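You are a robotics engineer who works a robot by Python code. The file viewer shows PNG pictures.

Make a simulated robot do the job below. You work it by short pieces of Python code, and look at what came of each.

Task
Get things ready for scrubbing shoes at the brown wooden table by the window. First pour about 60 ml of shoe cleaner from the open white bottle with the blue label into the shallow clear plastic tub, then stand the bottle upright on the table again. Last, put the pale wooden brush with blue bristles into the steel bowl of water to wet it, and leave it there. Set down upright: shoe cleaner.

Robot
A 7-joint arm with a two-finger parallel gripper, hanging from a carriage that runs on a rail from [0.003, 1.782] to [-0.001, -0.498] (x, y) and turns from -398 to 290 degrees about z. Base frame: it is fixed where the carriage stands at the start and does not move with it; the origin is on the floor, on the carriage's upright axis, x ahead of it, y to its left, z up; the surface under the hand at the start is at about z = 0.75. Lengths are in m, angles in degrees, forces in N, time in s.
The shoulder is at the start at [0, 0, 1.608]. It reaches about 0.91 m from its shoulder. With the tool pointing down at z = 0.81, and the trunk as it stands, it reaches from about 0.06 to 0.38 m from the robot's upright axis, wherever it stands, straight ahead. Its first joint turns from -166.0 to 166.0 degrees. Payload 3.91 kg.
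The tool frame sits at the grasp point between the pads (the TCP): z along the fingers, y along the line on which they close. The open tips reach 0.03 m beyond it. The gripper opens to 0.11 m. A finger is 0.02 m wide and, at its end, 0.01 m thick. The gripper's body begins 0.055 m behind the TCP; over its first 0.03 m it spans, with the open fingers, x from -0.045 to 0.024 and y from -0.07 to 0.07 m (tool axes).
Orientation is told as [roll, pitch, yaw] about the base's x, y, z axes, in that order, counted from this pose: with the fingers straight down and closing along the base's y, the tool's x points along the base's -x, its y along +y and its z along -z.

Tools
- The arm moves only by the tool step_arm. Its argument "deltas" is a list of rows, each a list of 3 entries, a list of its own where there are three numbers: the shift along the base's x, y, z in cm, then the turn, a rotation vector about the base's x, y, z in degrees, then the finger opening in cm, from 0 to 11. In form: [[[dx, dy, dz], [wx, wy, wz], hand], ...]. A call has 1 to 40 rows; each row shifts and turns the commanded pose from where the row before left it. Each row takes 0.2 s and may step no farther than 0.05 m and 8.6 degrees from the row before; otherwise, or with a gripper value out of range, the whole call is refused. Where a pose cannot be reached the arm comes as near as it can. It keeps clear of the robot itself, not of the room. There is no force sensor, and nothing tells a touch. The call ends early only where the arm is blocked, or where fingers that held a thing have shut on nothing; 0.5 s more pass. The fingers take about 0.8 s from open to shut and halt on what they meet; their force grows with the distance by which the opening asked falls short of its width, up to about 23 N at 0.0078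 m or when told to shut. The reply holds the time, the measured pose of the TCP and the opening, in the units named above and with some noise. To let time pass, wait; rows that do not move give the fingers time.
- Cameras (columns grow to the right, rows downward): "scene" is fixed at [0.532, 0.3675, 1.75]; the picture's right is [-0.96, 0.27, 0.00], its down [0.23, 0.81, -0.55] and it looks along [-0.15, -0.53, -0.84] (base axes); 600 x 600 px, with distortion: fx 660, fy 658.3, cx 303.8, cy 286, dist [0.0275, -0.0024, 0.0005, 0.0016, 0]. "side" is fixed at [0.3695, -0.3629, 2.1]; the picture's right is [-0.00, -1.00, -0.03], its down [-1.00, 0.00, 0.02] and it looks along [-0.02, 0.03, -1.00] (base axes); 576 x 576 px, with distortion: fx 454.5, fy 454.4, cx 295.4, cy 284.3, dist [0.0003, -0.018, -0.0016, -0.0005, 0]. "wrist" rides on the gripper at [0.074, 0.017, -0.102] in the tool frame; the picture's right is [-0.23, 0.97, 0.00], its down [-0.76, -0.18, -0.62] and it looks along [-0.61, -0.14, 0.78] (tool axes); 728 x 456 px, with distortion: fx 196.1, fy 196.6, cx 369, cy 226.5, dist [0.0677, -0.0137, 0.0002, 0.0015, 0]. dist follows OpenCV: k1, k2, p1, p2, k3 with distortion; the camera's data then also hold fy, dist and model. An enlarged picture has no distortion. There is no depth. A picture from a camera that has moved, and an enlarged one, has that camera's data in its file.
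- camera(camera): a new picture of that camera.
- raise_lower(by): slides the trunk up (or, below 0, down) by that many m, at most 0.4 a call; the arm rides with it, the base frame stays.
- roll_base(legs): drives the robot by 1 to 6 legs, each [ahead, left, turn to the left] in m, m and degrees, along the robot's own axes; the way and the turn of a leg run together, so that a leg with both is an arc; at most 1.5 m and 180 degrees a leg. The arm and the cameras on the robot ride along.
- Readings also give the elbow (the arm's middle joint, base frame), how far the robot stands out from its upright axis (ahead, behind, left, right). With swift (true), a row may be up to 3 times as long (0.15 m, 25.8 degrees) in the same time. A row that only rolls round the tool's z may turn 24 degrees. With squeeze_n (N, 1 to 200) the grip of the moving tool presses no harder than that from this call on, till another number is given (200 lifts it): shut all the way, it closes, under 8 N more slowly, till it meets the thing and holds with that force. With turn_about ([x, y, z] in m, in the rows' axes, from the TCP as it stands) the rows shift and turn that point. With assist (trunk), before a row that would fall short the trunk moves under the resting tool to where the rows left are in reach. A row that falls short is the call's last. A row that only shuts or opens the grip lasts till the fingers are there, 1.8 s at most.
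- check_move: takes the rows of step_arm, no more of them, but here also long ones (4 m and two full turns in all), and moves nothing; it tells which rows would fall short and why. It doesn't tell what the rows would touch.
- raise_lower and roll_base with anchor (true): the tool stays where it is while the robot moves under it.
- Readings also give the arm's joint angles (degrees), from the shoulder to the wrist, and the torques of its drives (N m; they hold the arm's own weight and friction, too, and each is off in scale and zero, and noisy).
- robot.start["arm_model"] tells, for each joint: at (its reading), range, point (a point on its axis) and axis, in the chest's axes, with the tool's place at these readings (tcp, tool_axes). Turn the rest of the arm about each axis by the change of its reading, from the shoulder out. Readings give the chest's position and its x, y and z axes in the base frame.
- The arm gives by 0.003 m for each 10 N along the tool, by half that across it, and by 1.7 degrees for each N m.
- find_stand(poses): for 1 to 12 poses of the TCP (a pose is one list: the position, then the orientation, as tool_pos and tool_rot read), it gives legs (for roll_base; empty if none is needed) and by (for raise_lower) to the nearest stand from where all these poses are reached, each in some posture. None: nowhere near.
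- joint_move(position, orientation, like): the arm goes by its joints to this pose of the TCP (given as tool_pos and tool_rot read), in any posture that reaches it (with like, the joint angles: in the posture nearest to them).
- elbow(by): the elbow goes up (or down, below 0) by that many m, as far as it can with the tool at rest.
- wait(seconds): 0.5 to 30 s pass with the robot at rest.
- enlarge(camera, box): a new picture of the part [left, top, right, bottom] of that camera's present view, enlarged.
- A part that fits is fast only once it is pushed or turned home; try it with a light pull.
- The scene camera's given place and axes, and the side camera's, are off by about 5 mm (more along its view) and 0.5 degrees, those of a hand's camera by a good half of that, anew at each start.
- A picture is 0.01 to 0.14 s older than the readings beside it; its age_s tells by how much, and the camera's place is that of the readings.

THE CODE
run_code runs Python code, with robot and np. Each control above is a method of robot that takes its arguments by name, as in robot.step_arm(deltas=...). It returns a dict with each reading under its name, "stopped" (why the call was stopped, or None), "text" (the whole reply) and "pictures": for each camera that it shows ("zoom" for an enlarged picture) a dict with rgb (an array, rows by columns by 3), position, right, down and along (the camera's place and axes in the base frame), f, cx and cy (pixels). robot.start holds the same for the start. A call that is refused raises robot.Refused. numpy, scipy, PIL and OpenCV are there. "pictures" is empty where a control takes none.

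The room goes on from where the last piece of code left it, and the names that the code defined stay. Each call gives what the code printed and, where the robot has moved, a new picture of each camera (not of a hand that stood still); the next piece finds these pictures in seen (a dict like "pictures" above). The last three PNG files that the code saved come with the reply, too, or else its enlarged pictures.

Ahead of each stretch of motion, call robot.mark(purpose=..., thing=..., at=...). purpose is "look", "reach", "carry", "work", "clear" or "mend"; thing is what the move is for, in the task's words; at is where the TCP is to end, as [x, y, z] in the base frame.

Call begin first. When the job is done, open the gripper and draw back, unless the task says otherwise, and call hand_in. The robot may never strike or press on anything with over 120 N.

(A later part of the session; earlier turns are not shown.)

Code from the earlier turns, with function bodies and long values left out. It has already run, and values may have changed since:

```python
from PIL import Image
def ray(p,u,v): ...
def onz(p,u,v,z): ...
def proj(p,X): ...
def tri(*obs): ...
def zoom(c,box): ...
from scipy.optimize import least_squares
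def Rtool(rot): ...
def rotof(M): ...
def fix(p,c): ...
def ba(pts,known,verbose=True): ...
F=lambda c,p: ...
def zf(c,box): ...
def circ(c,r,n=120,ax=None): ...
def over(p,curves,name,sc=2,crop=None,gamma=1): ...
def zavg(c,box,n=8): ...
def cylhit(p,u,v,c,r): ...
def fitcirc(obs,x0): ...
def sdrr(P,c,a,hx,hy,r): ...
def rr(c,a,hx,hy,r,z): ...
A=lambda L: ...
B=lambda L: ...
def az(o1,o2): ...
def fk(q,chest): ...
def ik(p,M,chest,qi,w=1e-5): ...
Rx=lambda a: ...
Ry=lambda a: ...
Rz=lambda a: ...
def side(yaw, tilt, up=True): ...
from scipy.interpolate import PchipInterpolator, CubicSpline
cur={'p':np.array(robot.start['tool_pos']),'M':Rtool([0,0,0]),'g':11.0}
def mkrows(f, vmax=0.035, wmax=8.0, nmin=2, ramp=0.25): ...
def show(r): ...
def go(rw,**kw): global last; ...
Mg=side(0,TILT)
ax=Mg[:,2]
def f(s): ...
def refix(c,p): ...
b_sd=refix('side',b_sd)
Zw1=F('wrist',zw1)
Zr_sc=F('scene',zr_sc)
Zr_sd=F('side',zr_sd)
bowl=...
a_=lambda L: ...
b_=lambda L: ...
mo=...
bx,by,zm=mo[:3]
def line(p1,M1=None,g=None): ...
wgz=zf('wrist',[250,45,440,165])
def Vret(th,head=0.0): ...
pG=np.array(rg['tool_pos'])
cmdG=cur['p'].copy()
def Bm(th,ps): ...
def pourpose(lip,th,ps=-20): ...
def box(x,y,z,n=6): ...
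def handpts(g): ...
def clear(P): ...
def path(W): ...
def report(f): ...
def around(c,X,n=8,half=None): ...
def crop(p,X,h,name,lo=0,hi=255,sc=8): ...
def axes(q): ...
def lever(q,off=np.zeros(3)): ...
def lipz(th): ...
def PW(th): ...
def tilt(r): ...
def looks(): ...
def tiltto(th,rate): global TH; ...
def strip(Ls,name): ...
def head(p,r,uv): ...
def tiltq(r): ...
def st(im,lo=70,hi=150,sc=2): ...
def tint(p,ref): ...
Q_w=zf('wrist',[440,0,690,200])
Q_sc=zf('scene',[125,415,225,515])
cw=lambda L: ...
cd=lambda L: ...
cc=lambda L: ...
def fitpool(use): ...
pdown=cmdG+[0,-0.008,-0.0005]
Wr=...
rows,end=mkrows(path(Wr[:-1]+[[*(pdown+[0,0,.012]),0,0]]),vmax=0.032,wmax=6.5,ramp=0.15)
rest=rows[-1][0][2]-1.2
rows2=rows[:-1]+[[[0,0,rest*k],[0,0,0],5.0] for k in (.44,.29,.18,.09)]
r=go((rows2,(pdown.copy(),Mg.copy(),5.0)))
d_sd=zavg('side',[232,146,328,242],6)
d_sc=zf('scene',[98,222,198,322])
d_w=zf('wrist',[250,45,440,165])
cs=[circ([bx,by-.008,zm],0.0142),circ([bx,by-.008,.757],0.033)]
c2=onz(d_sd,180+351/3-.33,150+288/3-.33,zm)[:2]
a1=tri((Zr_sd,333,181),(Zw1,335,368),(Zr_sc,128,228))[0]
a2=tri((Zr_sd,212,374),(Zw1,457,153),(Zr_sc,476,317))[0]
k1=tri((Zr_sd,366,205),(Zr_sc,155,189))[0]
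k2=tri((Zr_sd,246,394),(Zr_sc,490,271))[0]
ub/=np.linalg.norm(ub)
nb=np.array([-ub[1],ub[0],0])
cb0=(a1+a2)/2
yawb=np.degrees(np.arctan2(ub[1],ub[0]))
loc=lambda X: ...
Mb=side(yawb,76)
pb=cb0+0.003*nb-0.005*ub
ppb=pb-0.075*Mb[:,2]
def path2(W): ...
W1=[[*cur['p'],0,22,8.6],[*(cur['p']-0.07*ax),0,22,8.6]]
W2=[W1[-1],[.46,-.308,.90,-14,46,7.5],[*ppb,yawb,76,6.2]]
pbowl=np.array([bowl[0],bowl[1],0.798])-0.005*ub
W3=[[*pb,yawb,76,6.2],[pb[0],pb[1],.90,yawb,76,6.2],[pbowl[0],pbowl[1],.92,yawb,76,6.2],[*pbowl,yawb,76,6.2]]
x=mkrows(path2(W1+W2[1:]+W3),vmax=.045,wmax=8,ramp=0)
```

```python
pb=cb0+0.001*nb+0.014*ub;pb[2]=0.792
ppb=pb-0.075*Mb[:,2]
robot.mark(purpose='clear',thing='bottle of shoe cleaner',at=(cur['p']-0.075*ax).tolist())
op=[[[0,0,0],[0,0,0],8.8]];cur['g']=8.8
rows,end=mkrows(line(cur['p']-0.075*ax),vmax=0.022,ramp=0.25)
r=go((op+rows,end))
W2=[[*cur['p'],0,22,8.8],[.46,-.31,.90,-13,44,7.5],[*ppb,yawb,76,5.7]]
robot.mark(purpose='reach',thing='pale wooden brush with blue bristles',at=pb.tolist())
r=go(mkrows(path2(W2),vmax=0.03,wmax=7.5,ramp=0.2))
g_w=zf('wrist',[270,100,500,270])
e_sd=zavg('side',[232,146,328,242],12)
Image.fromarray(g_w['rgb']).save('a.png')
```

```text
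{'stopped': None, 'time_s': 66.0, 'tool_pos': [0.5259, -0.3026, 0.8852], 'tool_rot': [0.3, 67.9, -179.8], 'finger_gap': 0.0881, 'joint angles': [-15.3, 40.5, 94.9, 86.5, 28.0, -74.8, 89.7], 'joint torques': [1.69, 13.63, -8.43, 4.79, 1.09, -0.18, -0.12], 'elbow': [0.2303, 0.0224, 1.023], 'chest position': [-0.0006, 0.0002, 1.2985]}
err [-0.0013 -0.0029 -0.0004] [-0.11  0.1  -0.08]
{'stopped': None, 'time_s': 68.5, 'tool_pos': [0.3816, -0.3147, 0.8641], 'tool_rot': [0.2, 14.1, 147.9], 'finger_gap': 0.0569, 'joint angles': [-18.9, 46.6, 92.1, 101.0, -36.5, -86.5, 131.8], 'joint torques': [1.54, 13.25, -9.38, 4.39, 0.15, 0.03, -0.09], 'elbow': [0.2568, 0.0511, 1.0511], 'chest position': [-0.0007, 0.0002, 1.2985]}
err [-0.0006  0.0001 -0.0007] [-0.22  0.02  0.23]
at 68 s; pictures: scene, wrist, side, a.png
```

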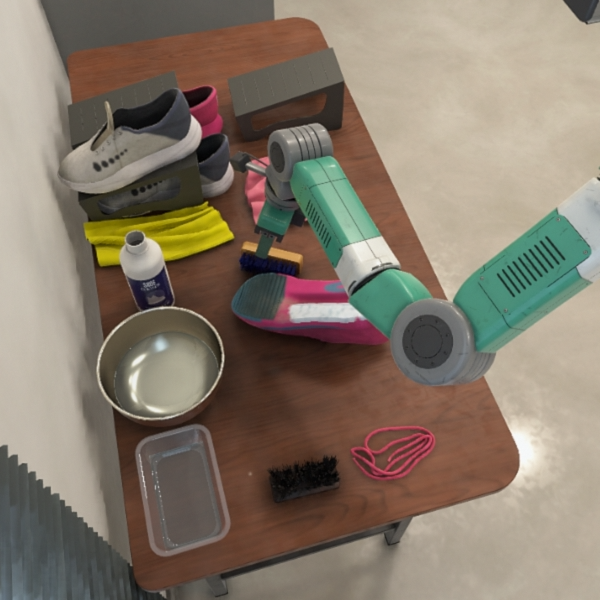

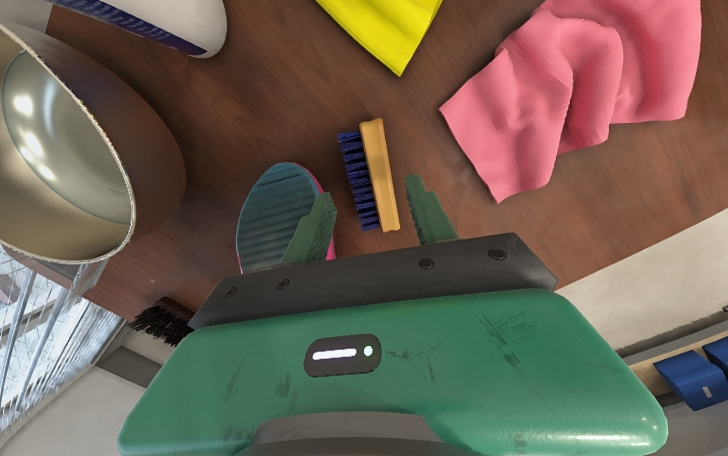

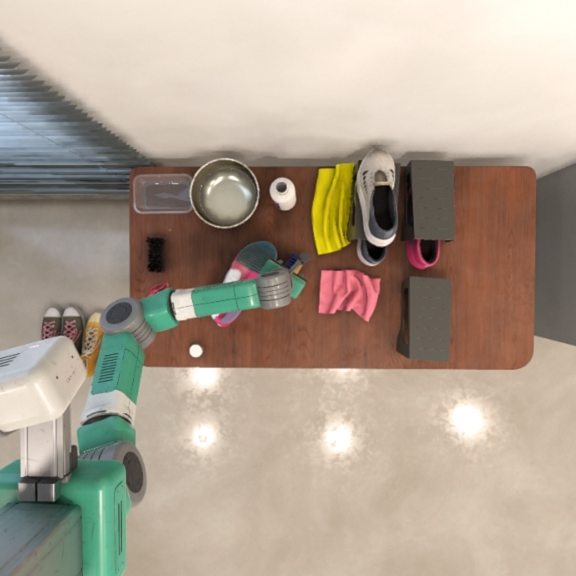

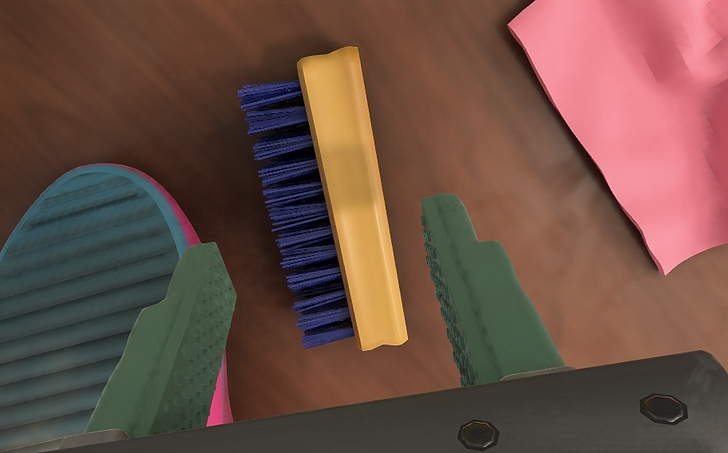

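```python
print('wood',[loc(onz(g_w,u,v,.785)) for u,v in [(299,60),(358,47),(361,350),(408,342)]])
print('tips',[loc(onz(g_w,u,v,.783)) for u,v in [(238,90),(268,210),(304,348)]])
print('shoe',[loc(onz(g_w,u,v,z)) for u,v,z in [(200,240,.79),(180,205,.79),(232,420,.80)]])
def mouthfit(p,c):
    g=p['f32'].mean(2);from scipy.ndimage import map_coordinates as mc_
    c=proj(p,c)[0]
    for it in range(3):
        P=[]
        for a in np.radians(np.linspace(0,170,40)):
            rs=np.linspace(26,40,141);v=mc_(g,[c[1]+rs*np.sin(a),c[0]+rs*np.cos(a)],order=3);k=np.argmax(v>160);P.append(c+rs[k]*np.array([np.cos(a),np.sin(a)]))
        P=np.array(P[2:-6]);s=least_squares(lambda x:np.linalg.norm(P-x,axis=1)-33.3,c);c=s.x
    return c
outs=[]
from scipy.ndimage import map_coordinates
for p,c in [(b_sd,[bx,by,zm]),(e_sd,[bx,by-.008,zm])]:
    c=mouthfit(p,c);X=onz(p,*c,zm);o=p['position'];e=(X-o)[:2];e/=np.linalg.norm(e)
    zs=np.linspace(.845,.745,500);an=np.radians(np.linspace(-30,30,400))+np.arctan2(e[1],e[0])
    G=np.array([[X[0]+.032*np.cos(a),X[1]+.032*np.sin(a),z] for z in zs for a in an]);uv=proj(p,G)
    im=np.stack([map_coordinates(p['f32'][...,k],[uv[:,1],uv[:,0]],order=3).reshape(500,400) for k in range(3)],2)
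    outs.append(st(im,35,135,1.5));print(c,X)
Image.fromarray(np.hstack(outs)).save('a.png')
crop(e_sd,[bx,by-.008,zm],45,'b.png',35,200,8);crop(b_sd,[bx,by,zm],45,'c.png',35,200,8)
```

```text
wood [array([ 0.0554, -0.001 ,  0.785 ]), array([ 0.0549, -0.021 ,  0.785 ]), array([-0.0551, -0.0014,  0.785 ]), array([-0.0551, -0.0211,  0.785 ])]
tips [array([0.0511, 0.0222, 0.783 ]), array([0.0088, 0.0225, 0.783 ]), array([-0.0507,  0.0223,  0.783 ])]
shoe [array([0.0042, 0.0493, 0.79  ]), array([0.0183, 0.0526, 0.79  ]), array([-0.0699,  0.0562,  0.8   ])]
[276.8922 246.3385] [ 0.5987 -0.2915  0.9353]
[295.9655 245.649 ] [ 0.5989 -0.2996  0.9353]
at 68 s; pictures: a.png, b.png, c.png
```

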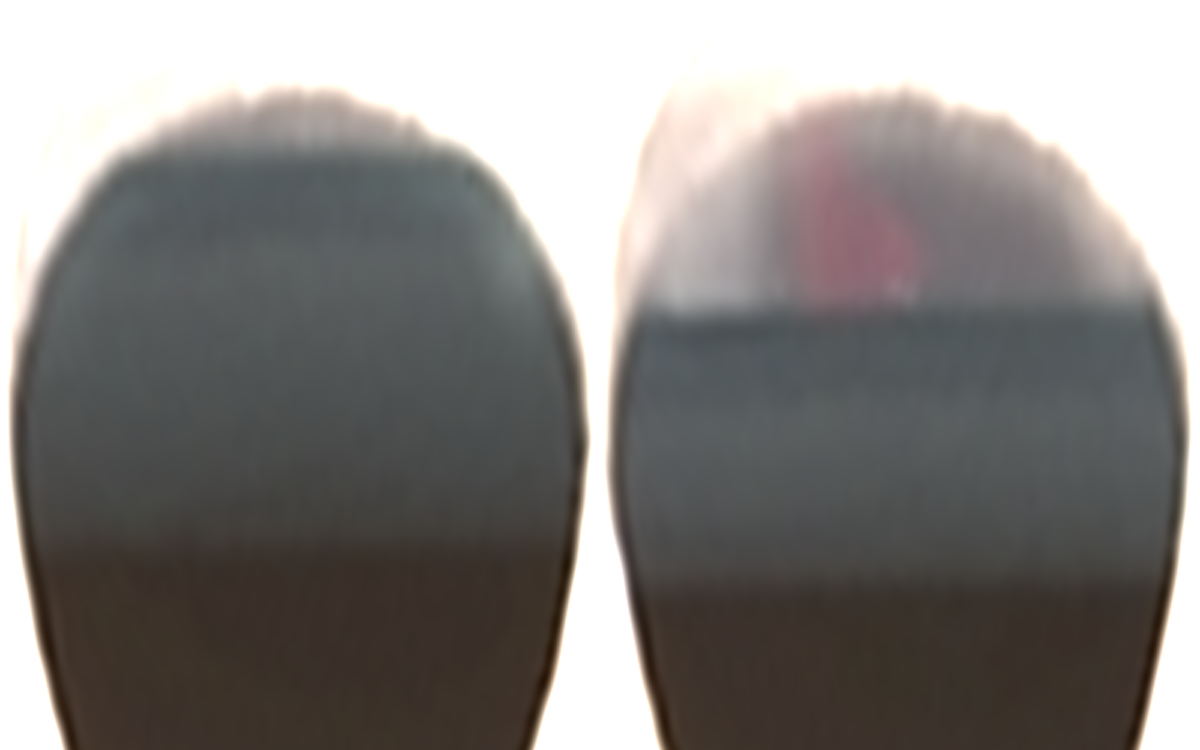

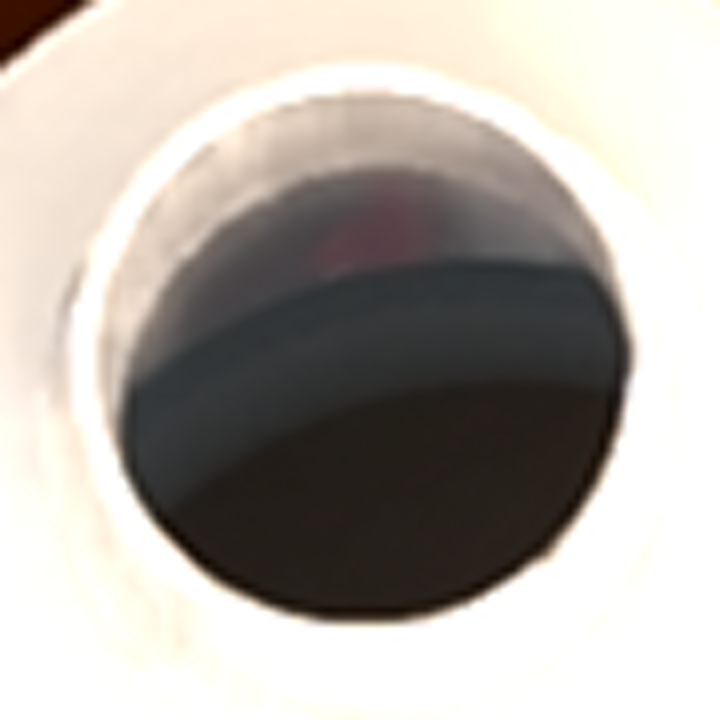

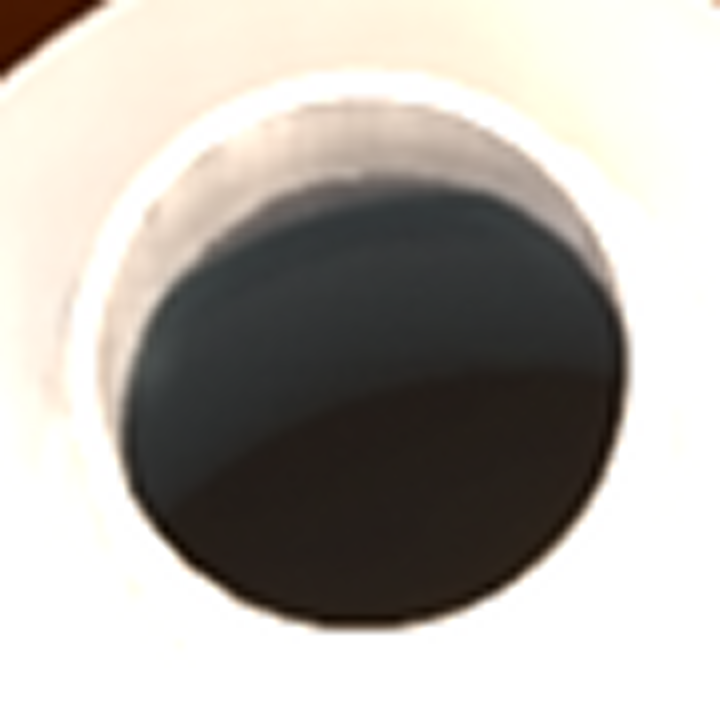

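```python
pb=cb0+0.0002*nb+0.015*ub;pb[2]=0.792
robot.mark(purpose='reach',thing='pale wooden brush with blue bristles',at=pb.tolist())
r=go(mkrows(line(pb),vmax=0.016,ramp=0.3))
g_w2=zf('wrist',[270,100,500,270])
print(loc(np.array(r['tool_pos'])))
if r['stopped'] is None and np.linalg.norm(np.array(r['tool_pos'])-pb)<0.005:
    r=go(([[[0,0,0],[0,0,0],0.0]],(cur['p'],cur['M'],0.0)),squeeze_n=12)
    g_w3=zf('wrist',[270,100,500,270]);g_sc=zf('scene',[215,195,325,305])
rB=r
```

```text
{'stopped': None, 'time_s': 70.2, 'tool_pos': [0.3976, -0.3272, 0.7924], 'tool_rot': [0.2, 14.0, 147.5], 'finger_gap': 0.0569, 'joint angles': [-14.4, 44.1, 92.9, 87.3, -34.6, -75.9, 135.2], 'joint torques': [0.66, 13.45, -8.38, 4.91, 0.28, 0.08, -0.11], 'elbow': [0.2461, 0.0226, 1.0416], 'chest position': [-0.0008, 0.0001, 1.2985]}
err [-0.0003 -0.0015  0.0004] [-0.16  0.1  -0.17]
[ 0.0155 -0.0012  0.7924]
{'stopped': None, 'time_s': 71.1, 'tool_pos': [0.3976, -0.3272, 0.7925], 'tool_rot': [0.2, 14.0, 147.4], 'finger_gap': 0.0438, 'joint angles': [-14.4, 44.1, 92.9, 87.4, -34.6, -75.9, 135.2], 'joint torques': [0.9, 13.54, -8.57, 4.67, 0.22, 0.11, -0.07], 'elbow': [0.2461, 0.0226, 1.0416], 'chest position': [-0.0007, 0.0002, 1.2985]}
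err [-0.0003 -0.0015  0.0005] [-0.16  0.1  -0.27]
at 71 s; pictures: scene, wrist, side, 210_zoom.png, 212_zoom.png, 213_zoom.png
```

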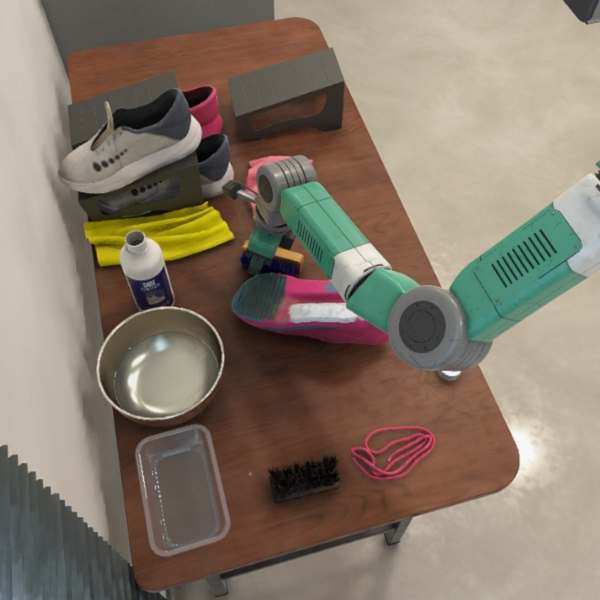

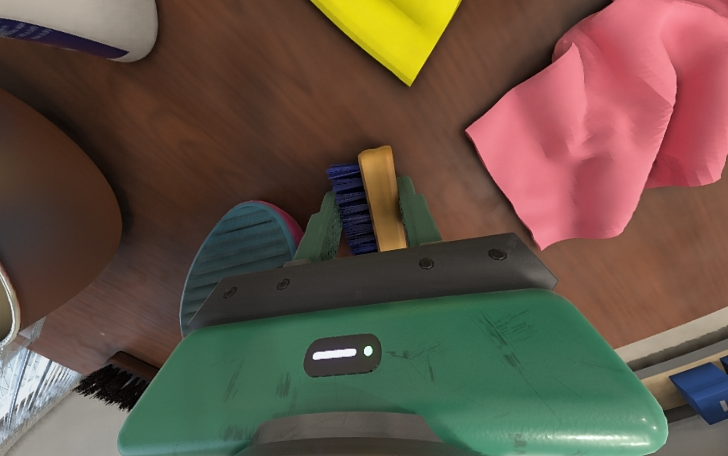

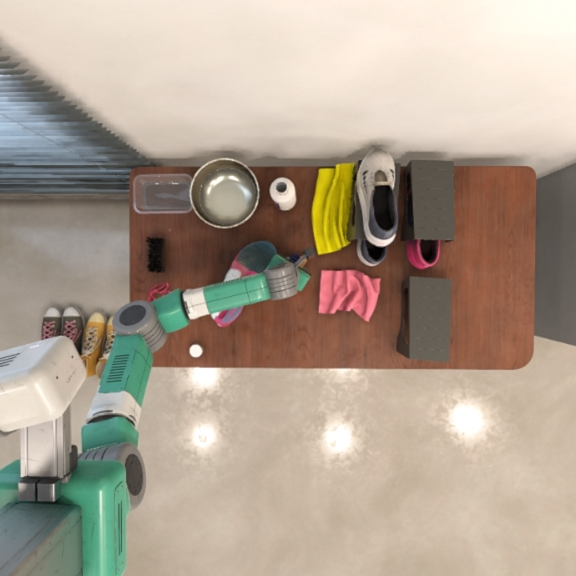

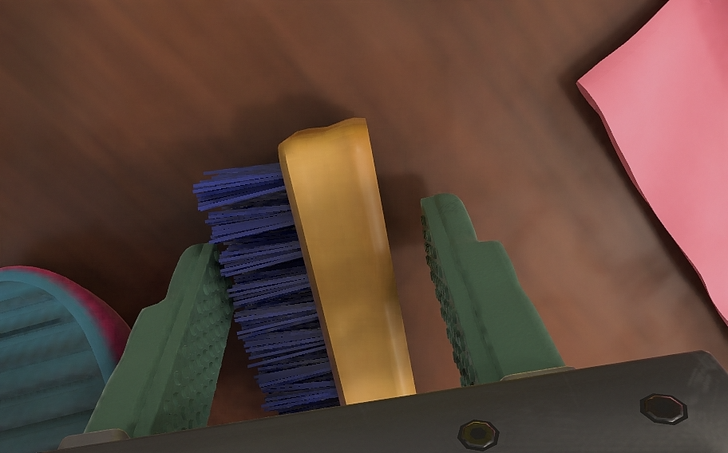

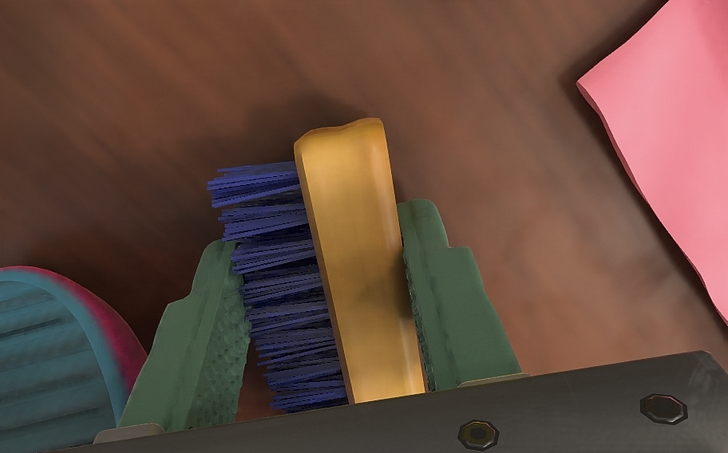

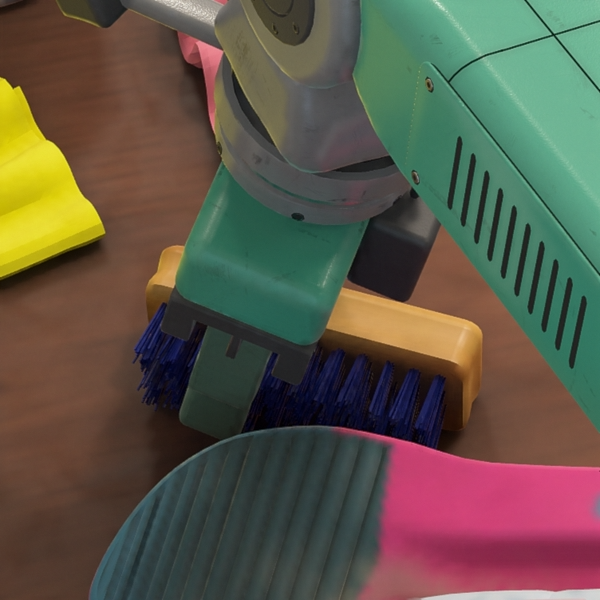

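```python
pbowl=np.array([bowl[0],bowl[1],0.7985])+0.015*ub
W3=[[*pb,yawb,76,0],[pb[0],pb[1],.865,yawb,76,0],[pb[0]+.02,pb[1]+.025,.908,yawb,76,0],[.49,-.205,.915,yawb,76,0],[pbowl[0]-.035,pbowl[1]-.005,.91,yawb,76,0],[pbowl[0],pbowl[1],.872,yawb,76,0],[pbowl[0],pbowl[1],.825,yawb,76,0]]
f=path2(W3)
br=np.array([a*ub+b*nb+[0,0,c] for a,b,c in box((-.071,.041),(-.023,.023),(-.044,-.005))])
o={}
for s_ in np.linspace(0,1,80):
    p,M,_=f(s_);P=np.vstack([br,handpts(.044)@M.T])+p;d=clear(P);d['bottle']=np.hypot(np.maximum(np.linalg.norm(P[:,:2]-[.599,-.2996],axis=1)-.033,0),np.maximum(P[:,2]-zm,0)).min()
    for k,v in d.items(): o[k]=min(o.get(k,9),round(float(v),3))
print(o)
rows,end=mkrows(f,vmax=0.034,ramp=0.25)
rest=rows[-1][0][2]-2.65
rows=rows[:-1]+[[[0,0,rest*k],[0,0,0],0.0] for k in (.27,.24,.21,.17,.11)]
print(np.array([x[0][2] for x in rows]).round(2))
ck=robot.check_move(deltas=rows)['text'];print(ck)
if 'every row' in ck and min(o['bowl'],o['bottle'])>0.015:
    robot.mark(purpose='carry',thing='pale wooden brush, into the steel bowl of water',at=pbowl.tolist())
    r=go((rows,(pbowl.copy(),Mb.copy(),0.0)))
    k_w=zf('wrist',[200,40,560,290]);k_sc=zf('scene',[85,290,235,440])
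```

```text
{'bowl': 0.0, 'tub': 0.047, 'bbrush': 0.155, 'table': 0.0, 'wall': 0.033, 'bottle': 0.063}
[ 0.38  1.13  1.88  2.63  3.26  2.29  0.4   0.21  0.1   0.01 -0.08 -0.17
 -0.49 -2.32 -2.56 -1.88 -1.13 -0.82 -0.73 -0.64 -0.51 -0.33]
every row is in reach
at 71 s; pictures: scene, wrist, side
```

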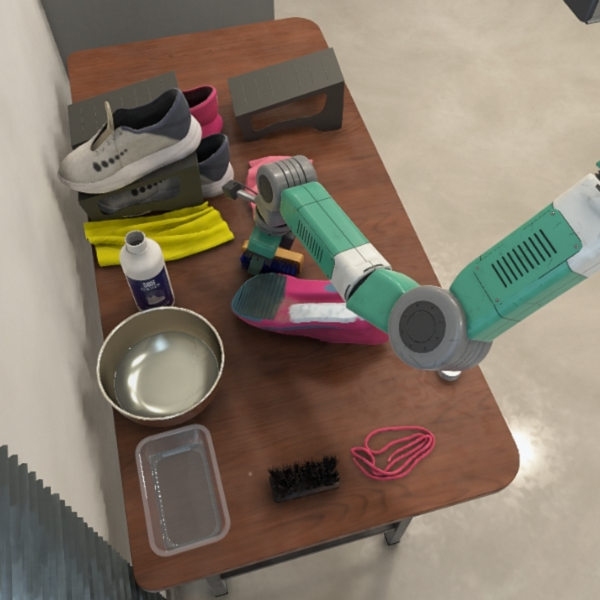

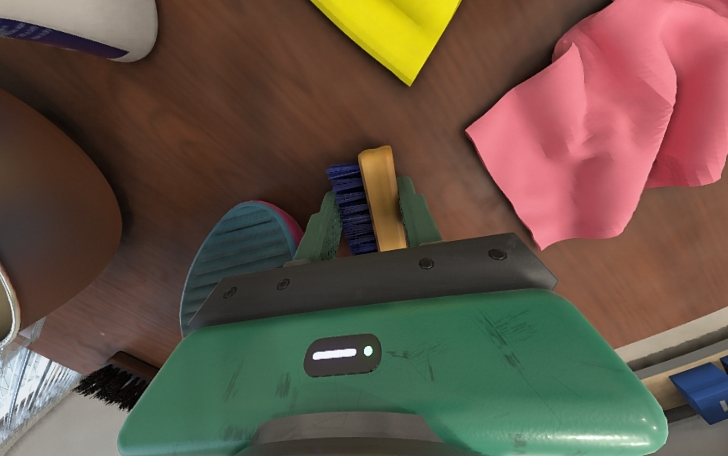

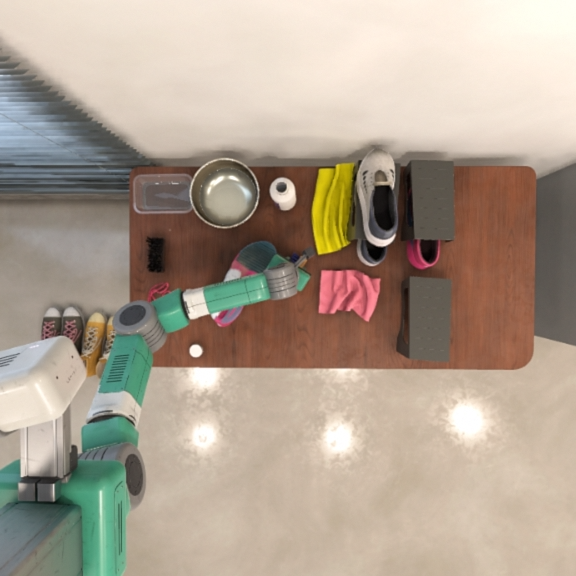

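```python
dm=9
for p in [f(s_)[0] for s_ in np.linspace(0,1,80)]+[pbowl]:
    P=np.vstack([br,handpts(.06)@Mb.T])+p
    dm=min(dm,np.hypot(np.linalg.norm(P[:,:2]-bowl[:2],axis=1)-bowl[3]+.001,np.maximum(P[:,2]-bowl[2],0)).min())
print(dm)
if dm>0.015:
    robot.mark(purpose='carry',thing='pale wooden brush, into the steel bowl of water',at=pbowl.tolist())
    r=go((rows,(pbowl.copy(),Mb.copy(),0.0)))
    k_w=zf('wrist',[200,40,560,290]);k_sc=zf('scene',[85,290,235,440])
```

```text
0.026840737172241617
{'stopped': None, 'time_s': 75.9, 'tool_pos': [0.6162, -0.143, 0.8014], 'tool_rot': [0.0, 14.0, 147.8], 'finger_gap': 0.0439, 'joint angles': [-18.8, 59.2, 89.5, 54.4, -62.0, -59.1, 172.1], 'joint torques': [2.11, 17.16, -6.31, 1.33, 0.22, 0.4, -0.14], 'elbow': [0.3029, 0.0622, 1.116], 'chest position': [-0.0005, 0.0005, 1.2981]}
err [0.0007 0.001  0.0029] [ 0.   -0.    0.18]
at 76 s; pictures: scene, wrist, side, 218_zoom.png, 219_zoom.png
```

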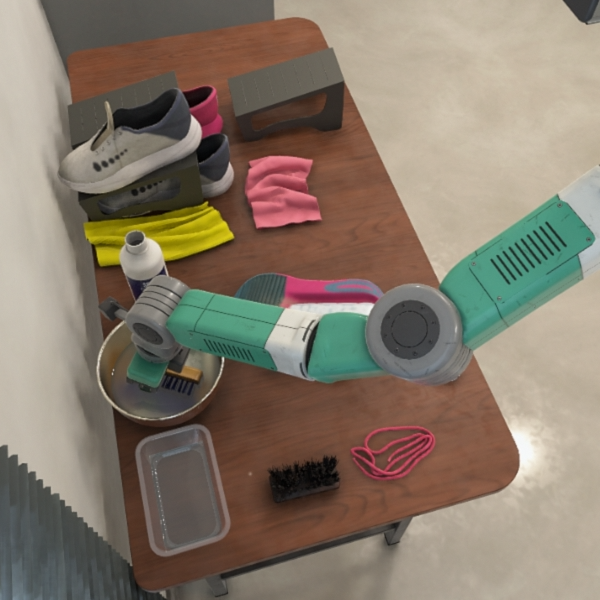

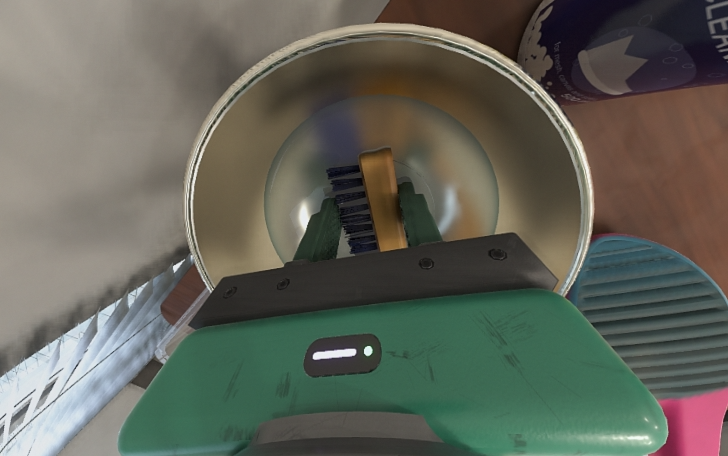

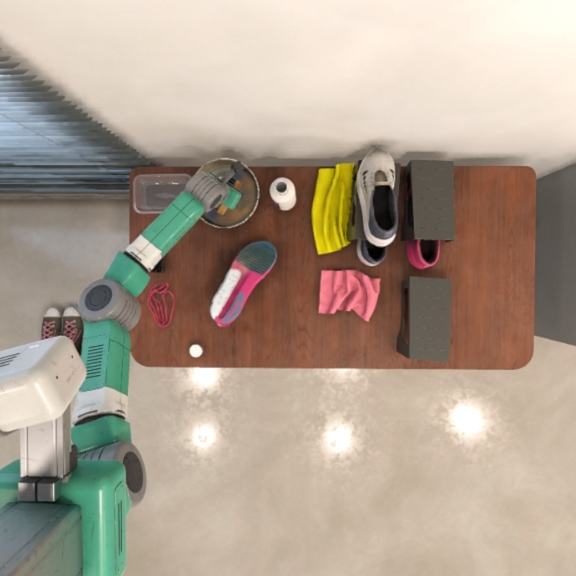

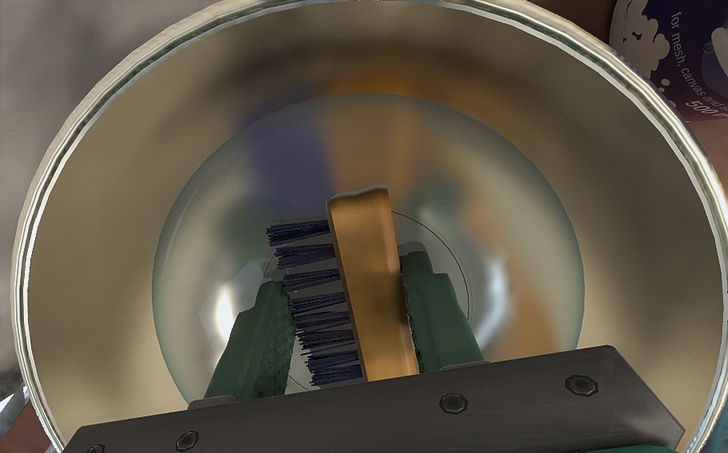

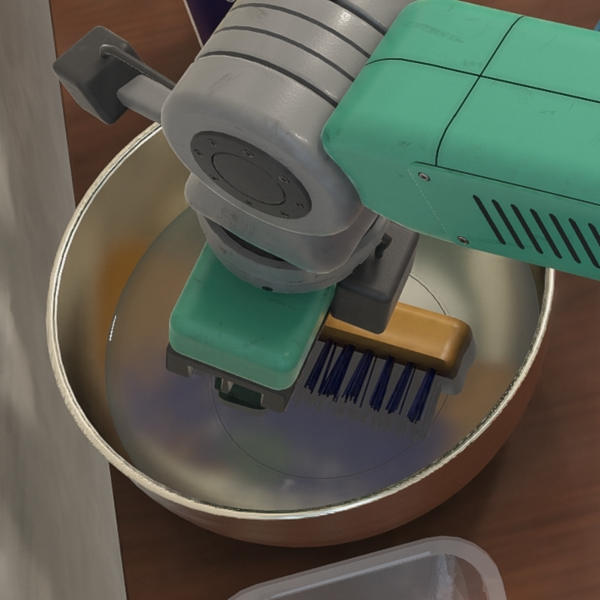

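```python
W4=[[*cur['p'],yawb,76,6.6],[pbowl[0]-.002,pbowl[1],.875,yawb,76,6.6],[pbowl[0]-.04,pbowl[1]-.012,.945,yawb,76,6.6],[.48,-.19,.98,yawb,76,6.6]]
rows,end=mkrows(path2(W4),vmax=0.03,ramp=0.3)
rows=[[[0,0,0],[0,0,0],6.6]]+rows
robot.mark(purpose='clear',thing='pale wooden brush in the steel bowl',at=W4[-1][:3])
r=go((rows,end),squeeze_n=200)
robot.wait(seconds=2)
f1=zf('scene',[85,290,235,440]);f2=zf('side',[122,145,302,245]);f3=zf('scene',[100,410,280,600])
```

```text
{'stopped': None, 'time_s': 79.3, 'tool_pos': [0.4803, -0.1895, 0.9782], 'tool_rot': [0.0, 14.0, 147.8], 'finger_gap': 0.0656, 'joint angles': [-33.8, 67.2, 90.8, 105.6, -59.0, -84.1, 141.2], 'joint torques': [1.67, 15.67, -11.15, 2.51, 0.09, 0.05, -0.11], 'elbow': [0.2909, 0.1516, 1.1571], 'chest position': [-0.0007, 0.0002, 1.2982]}
err [ 0.0003  0.0005 -0.0018] [ 0.   -0.    0.18]
at 81 s; pictures: scene, wrist, side, 223_zoom.png, 224_zoom.png, 225_zoom.png
```

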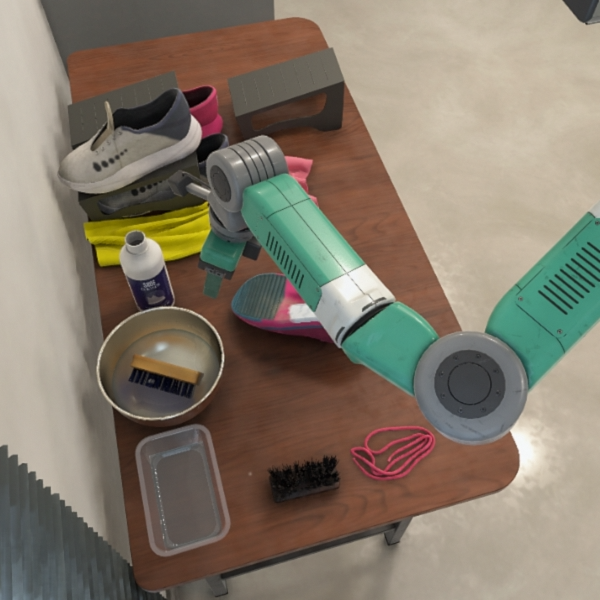

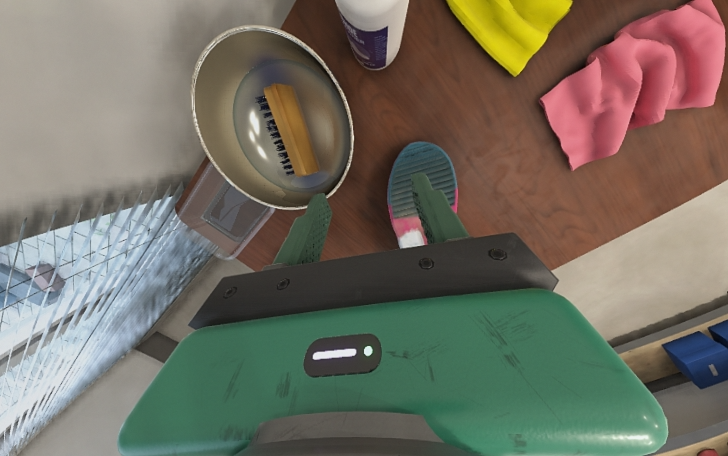

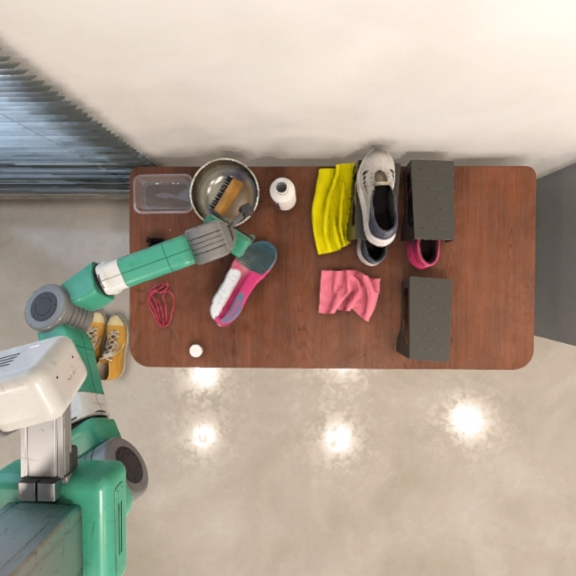

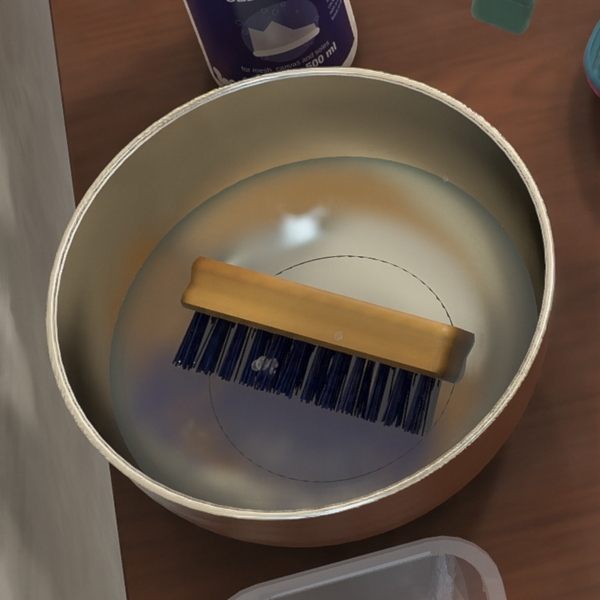

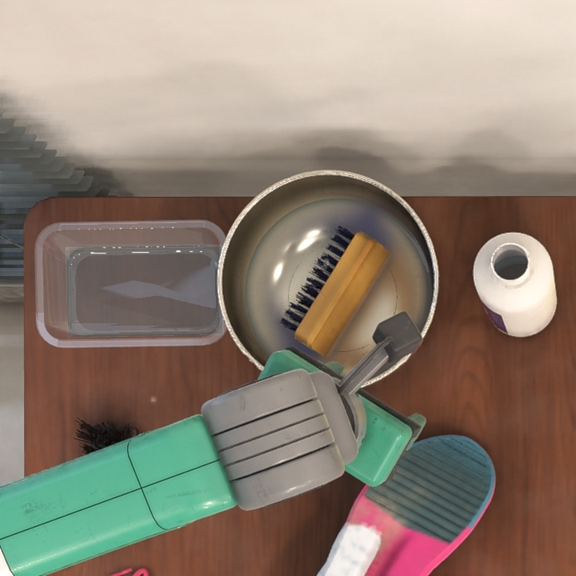

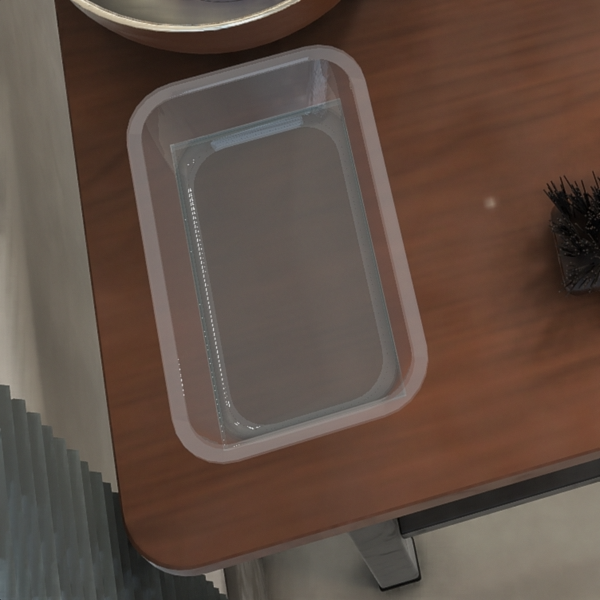

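```python
robot.wait(seconds=3)
f4=zf('scene',[85,290,235,440]);f5=zf('wrist',[170,10,420,215])
```

```text
at 84 s; pictures: scene, wrist, side, 228_zoom.png, 229_zoom.png
```

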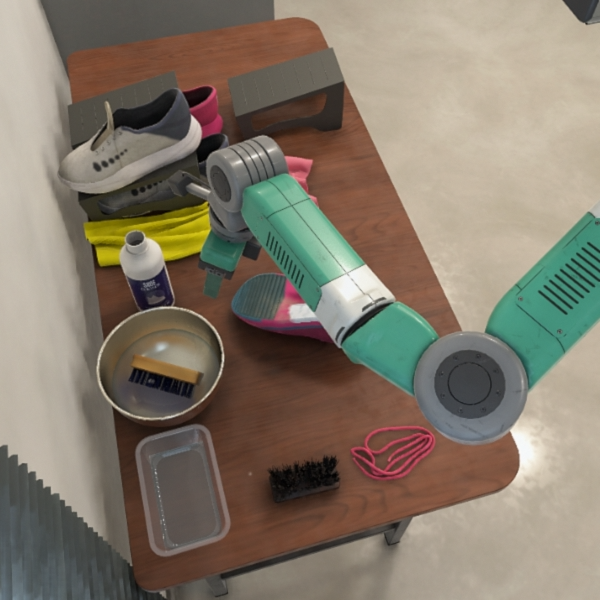

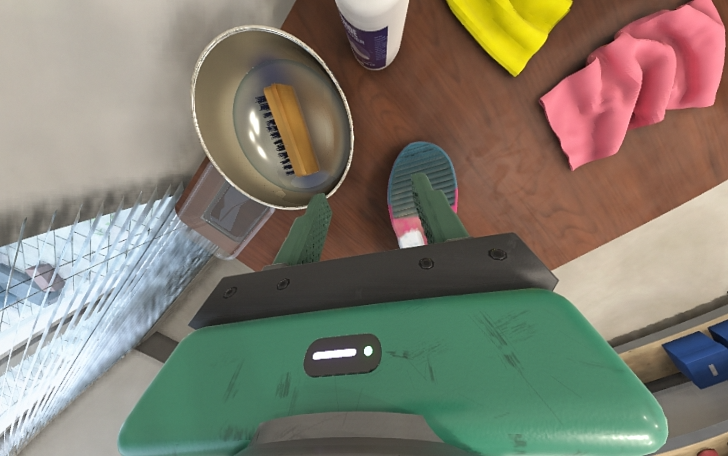

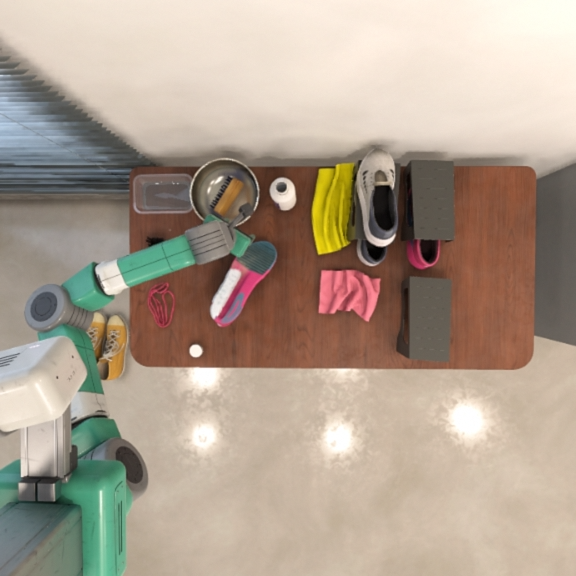

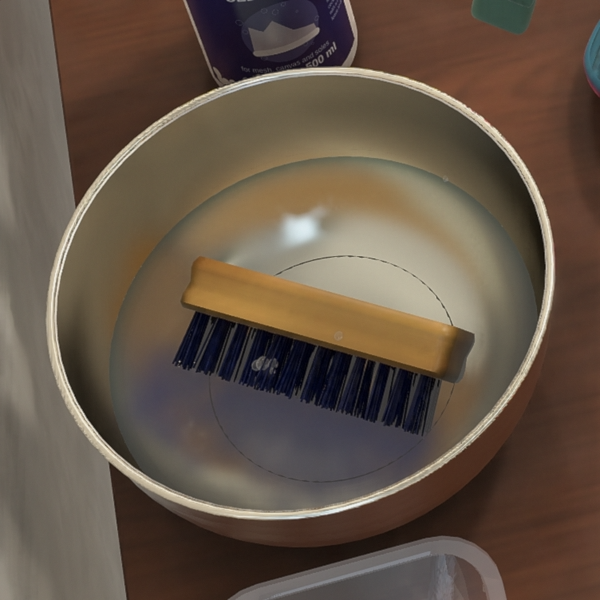

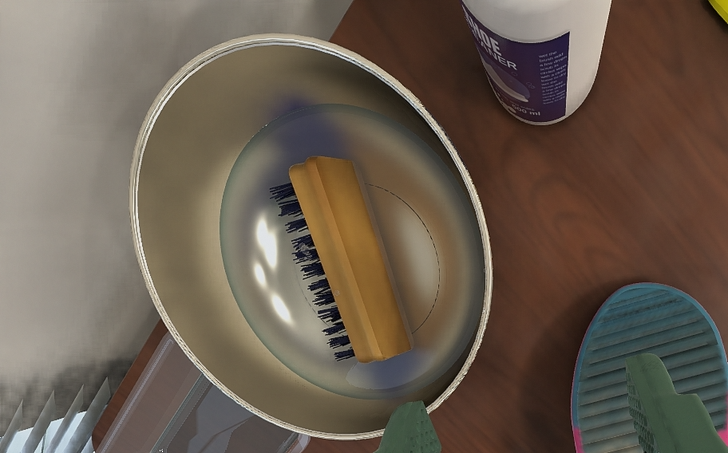

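Request:
hand_in()

```text
Handed in.
```

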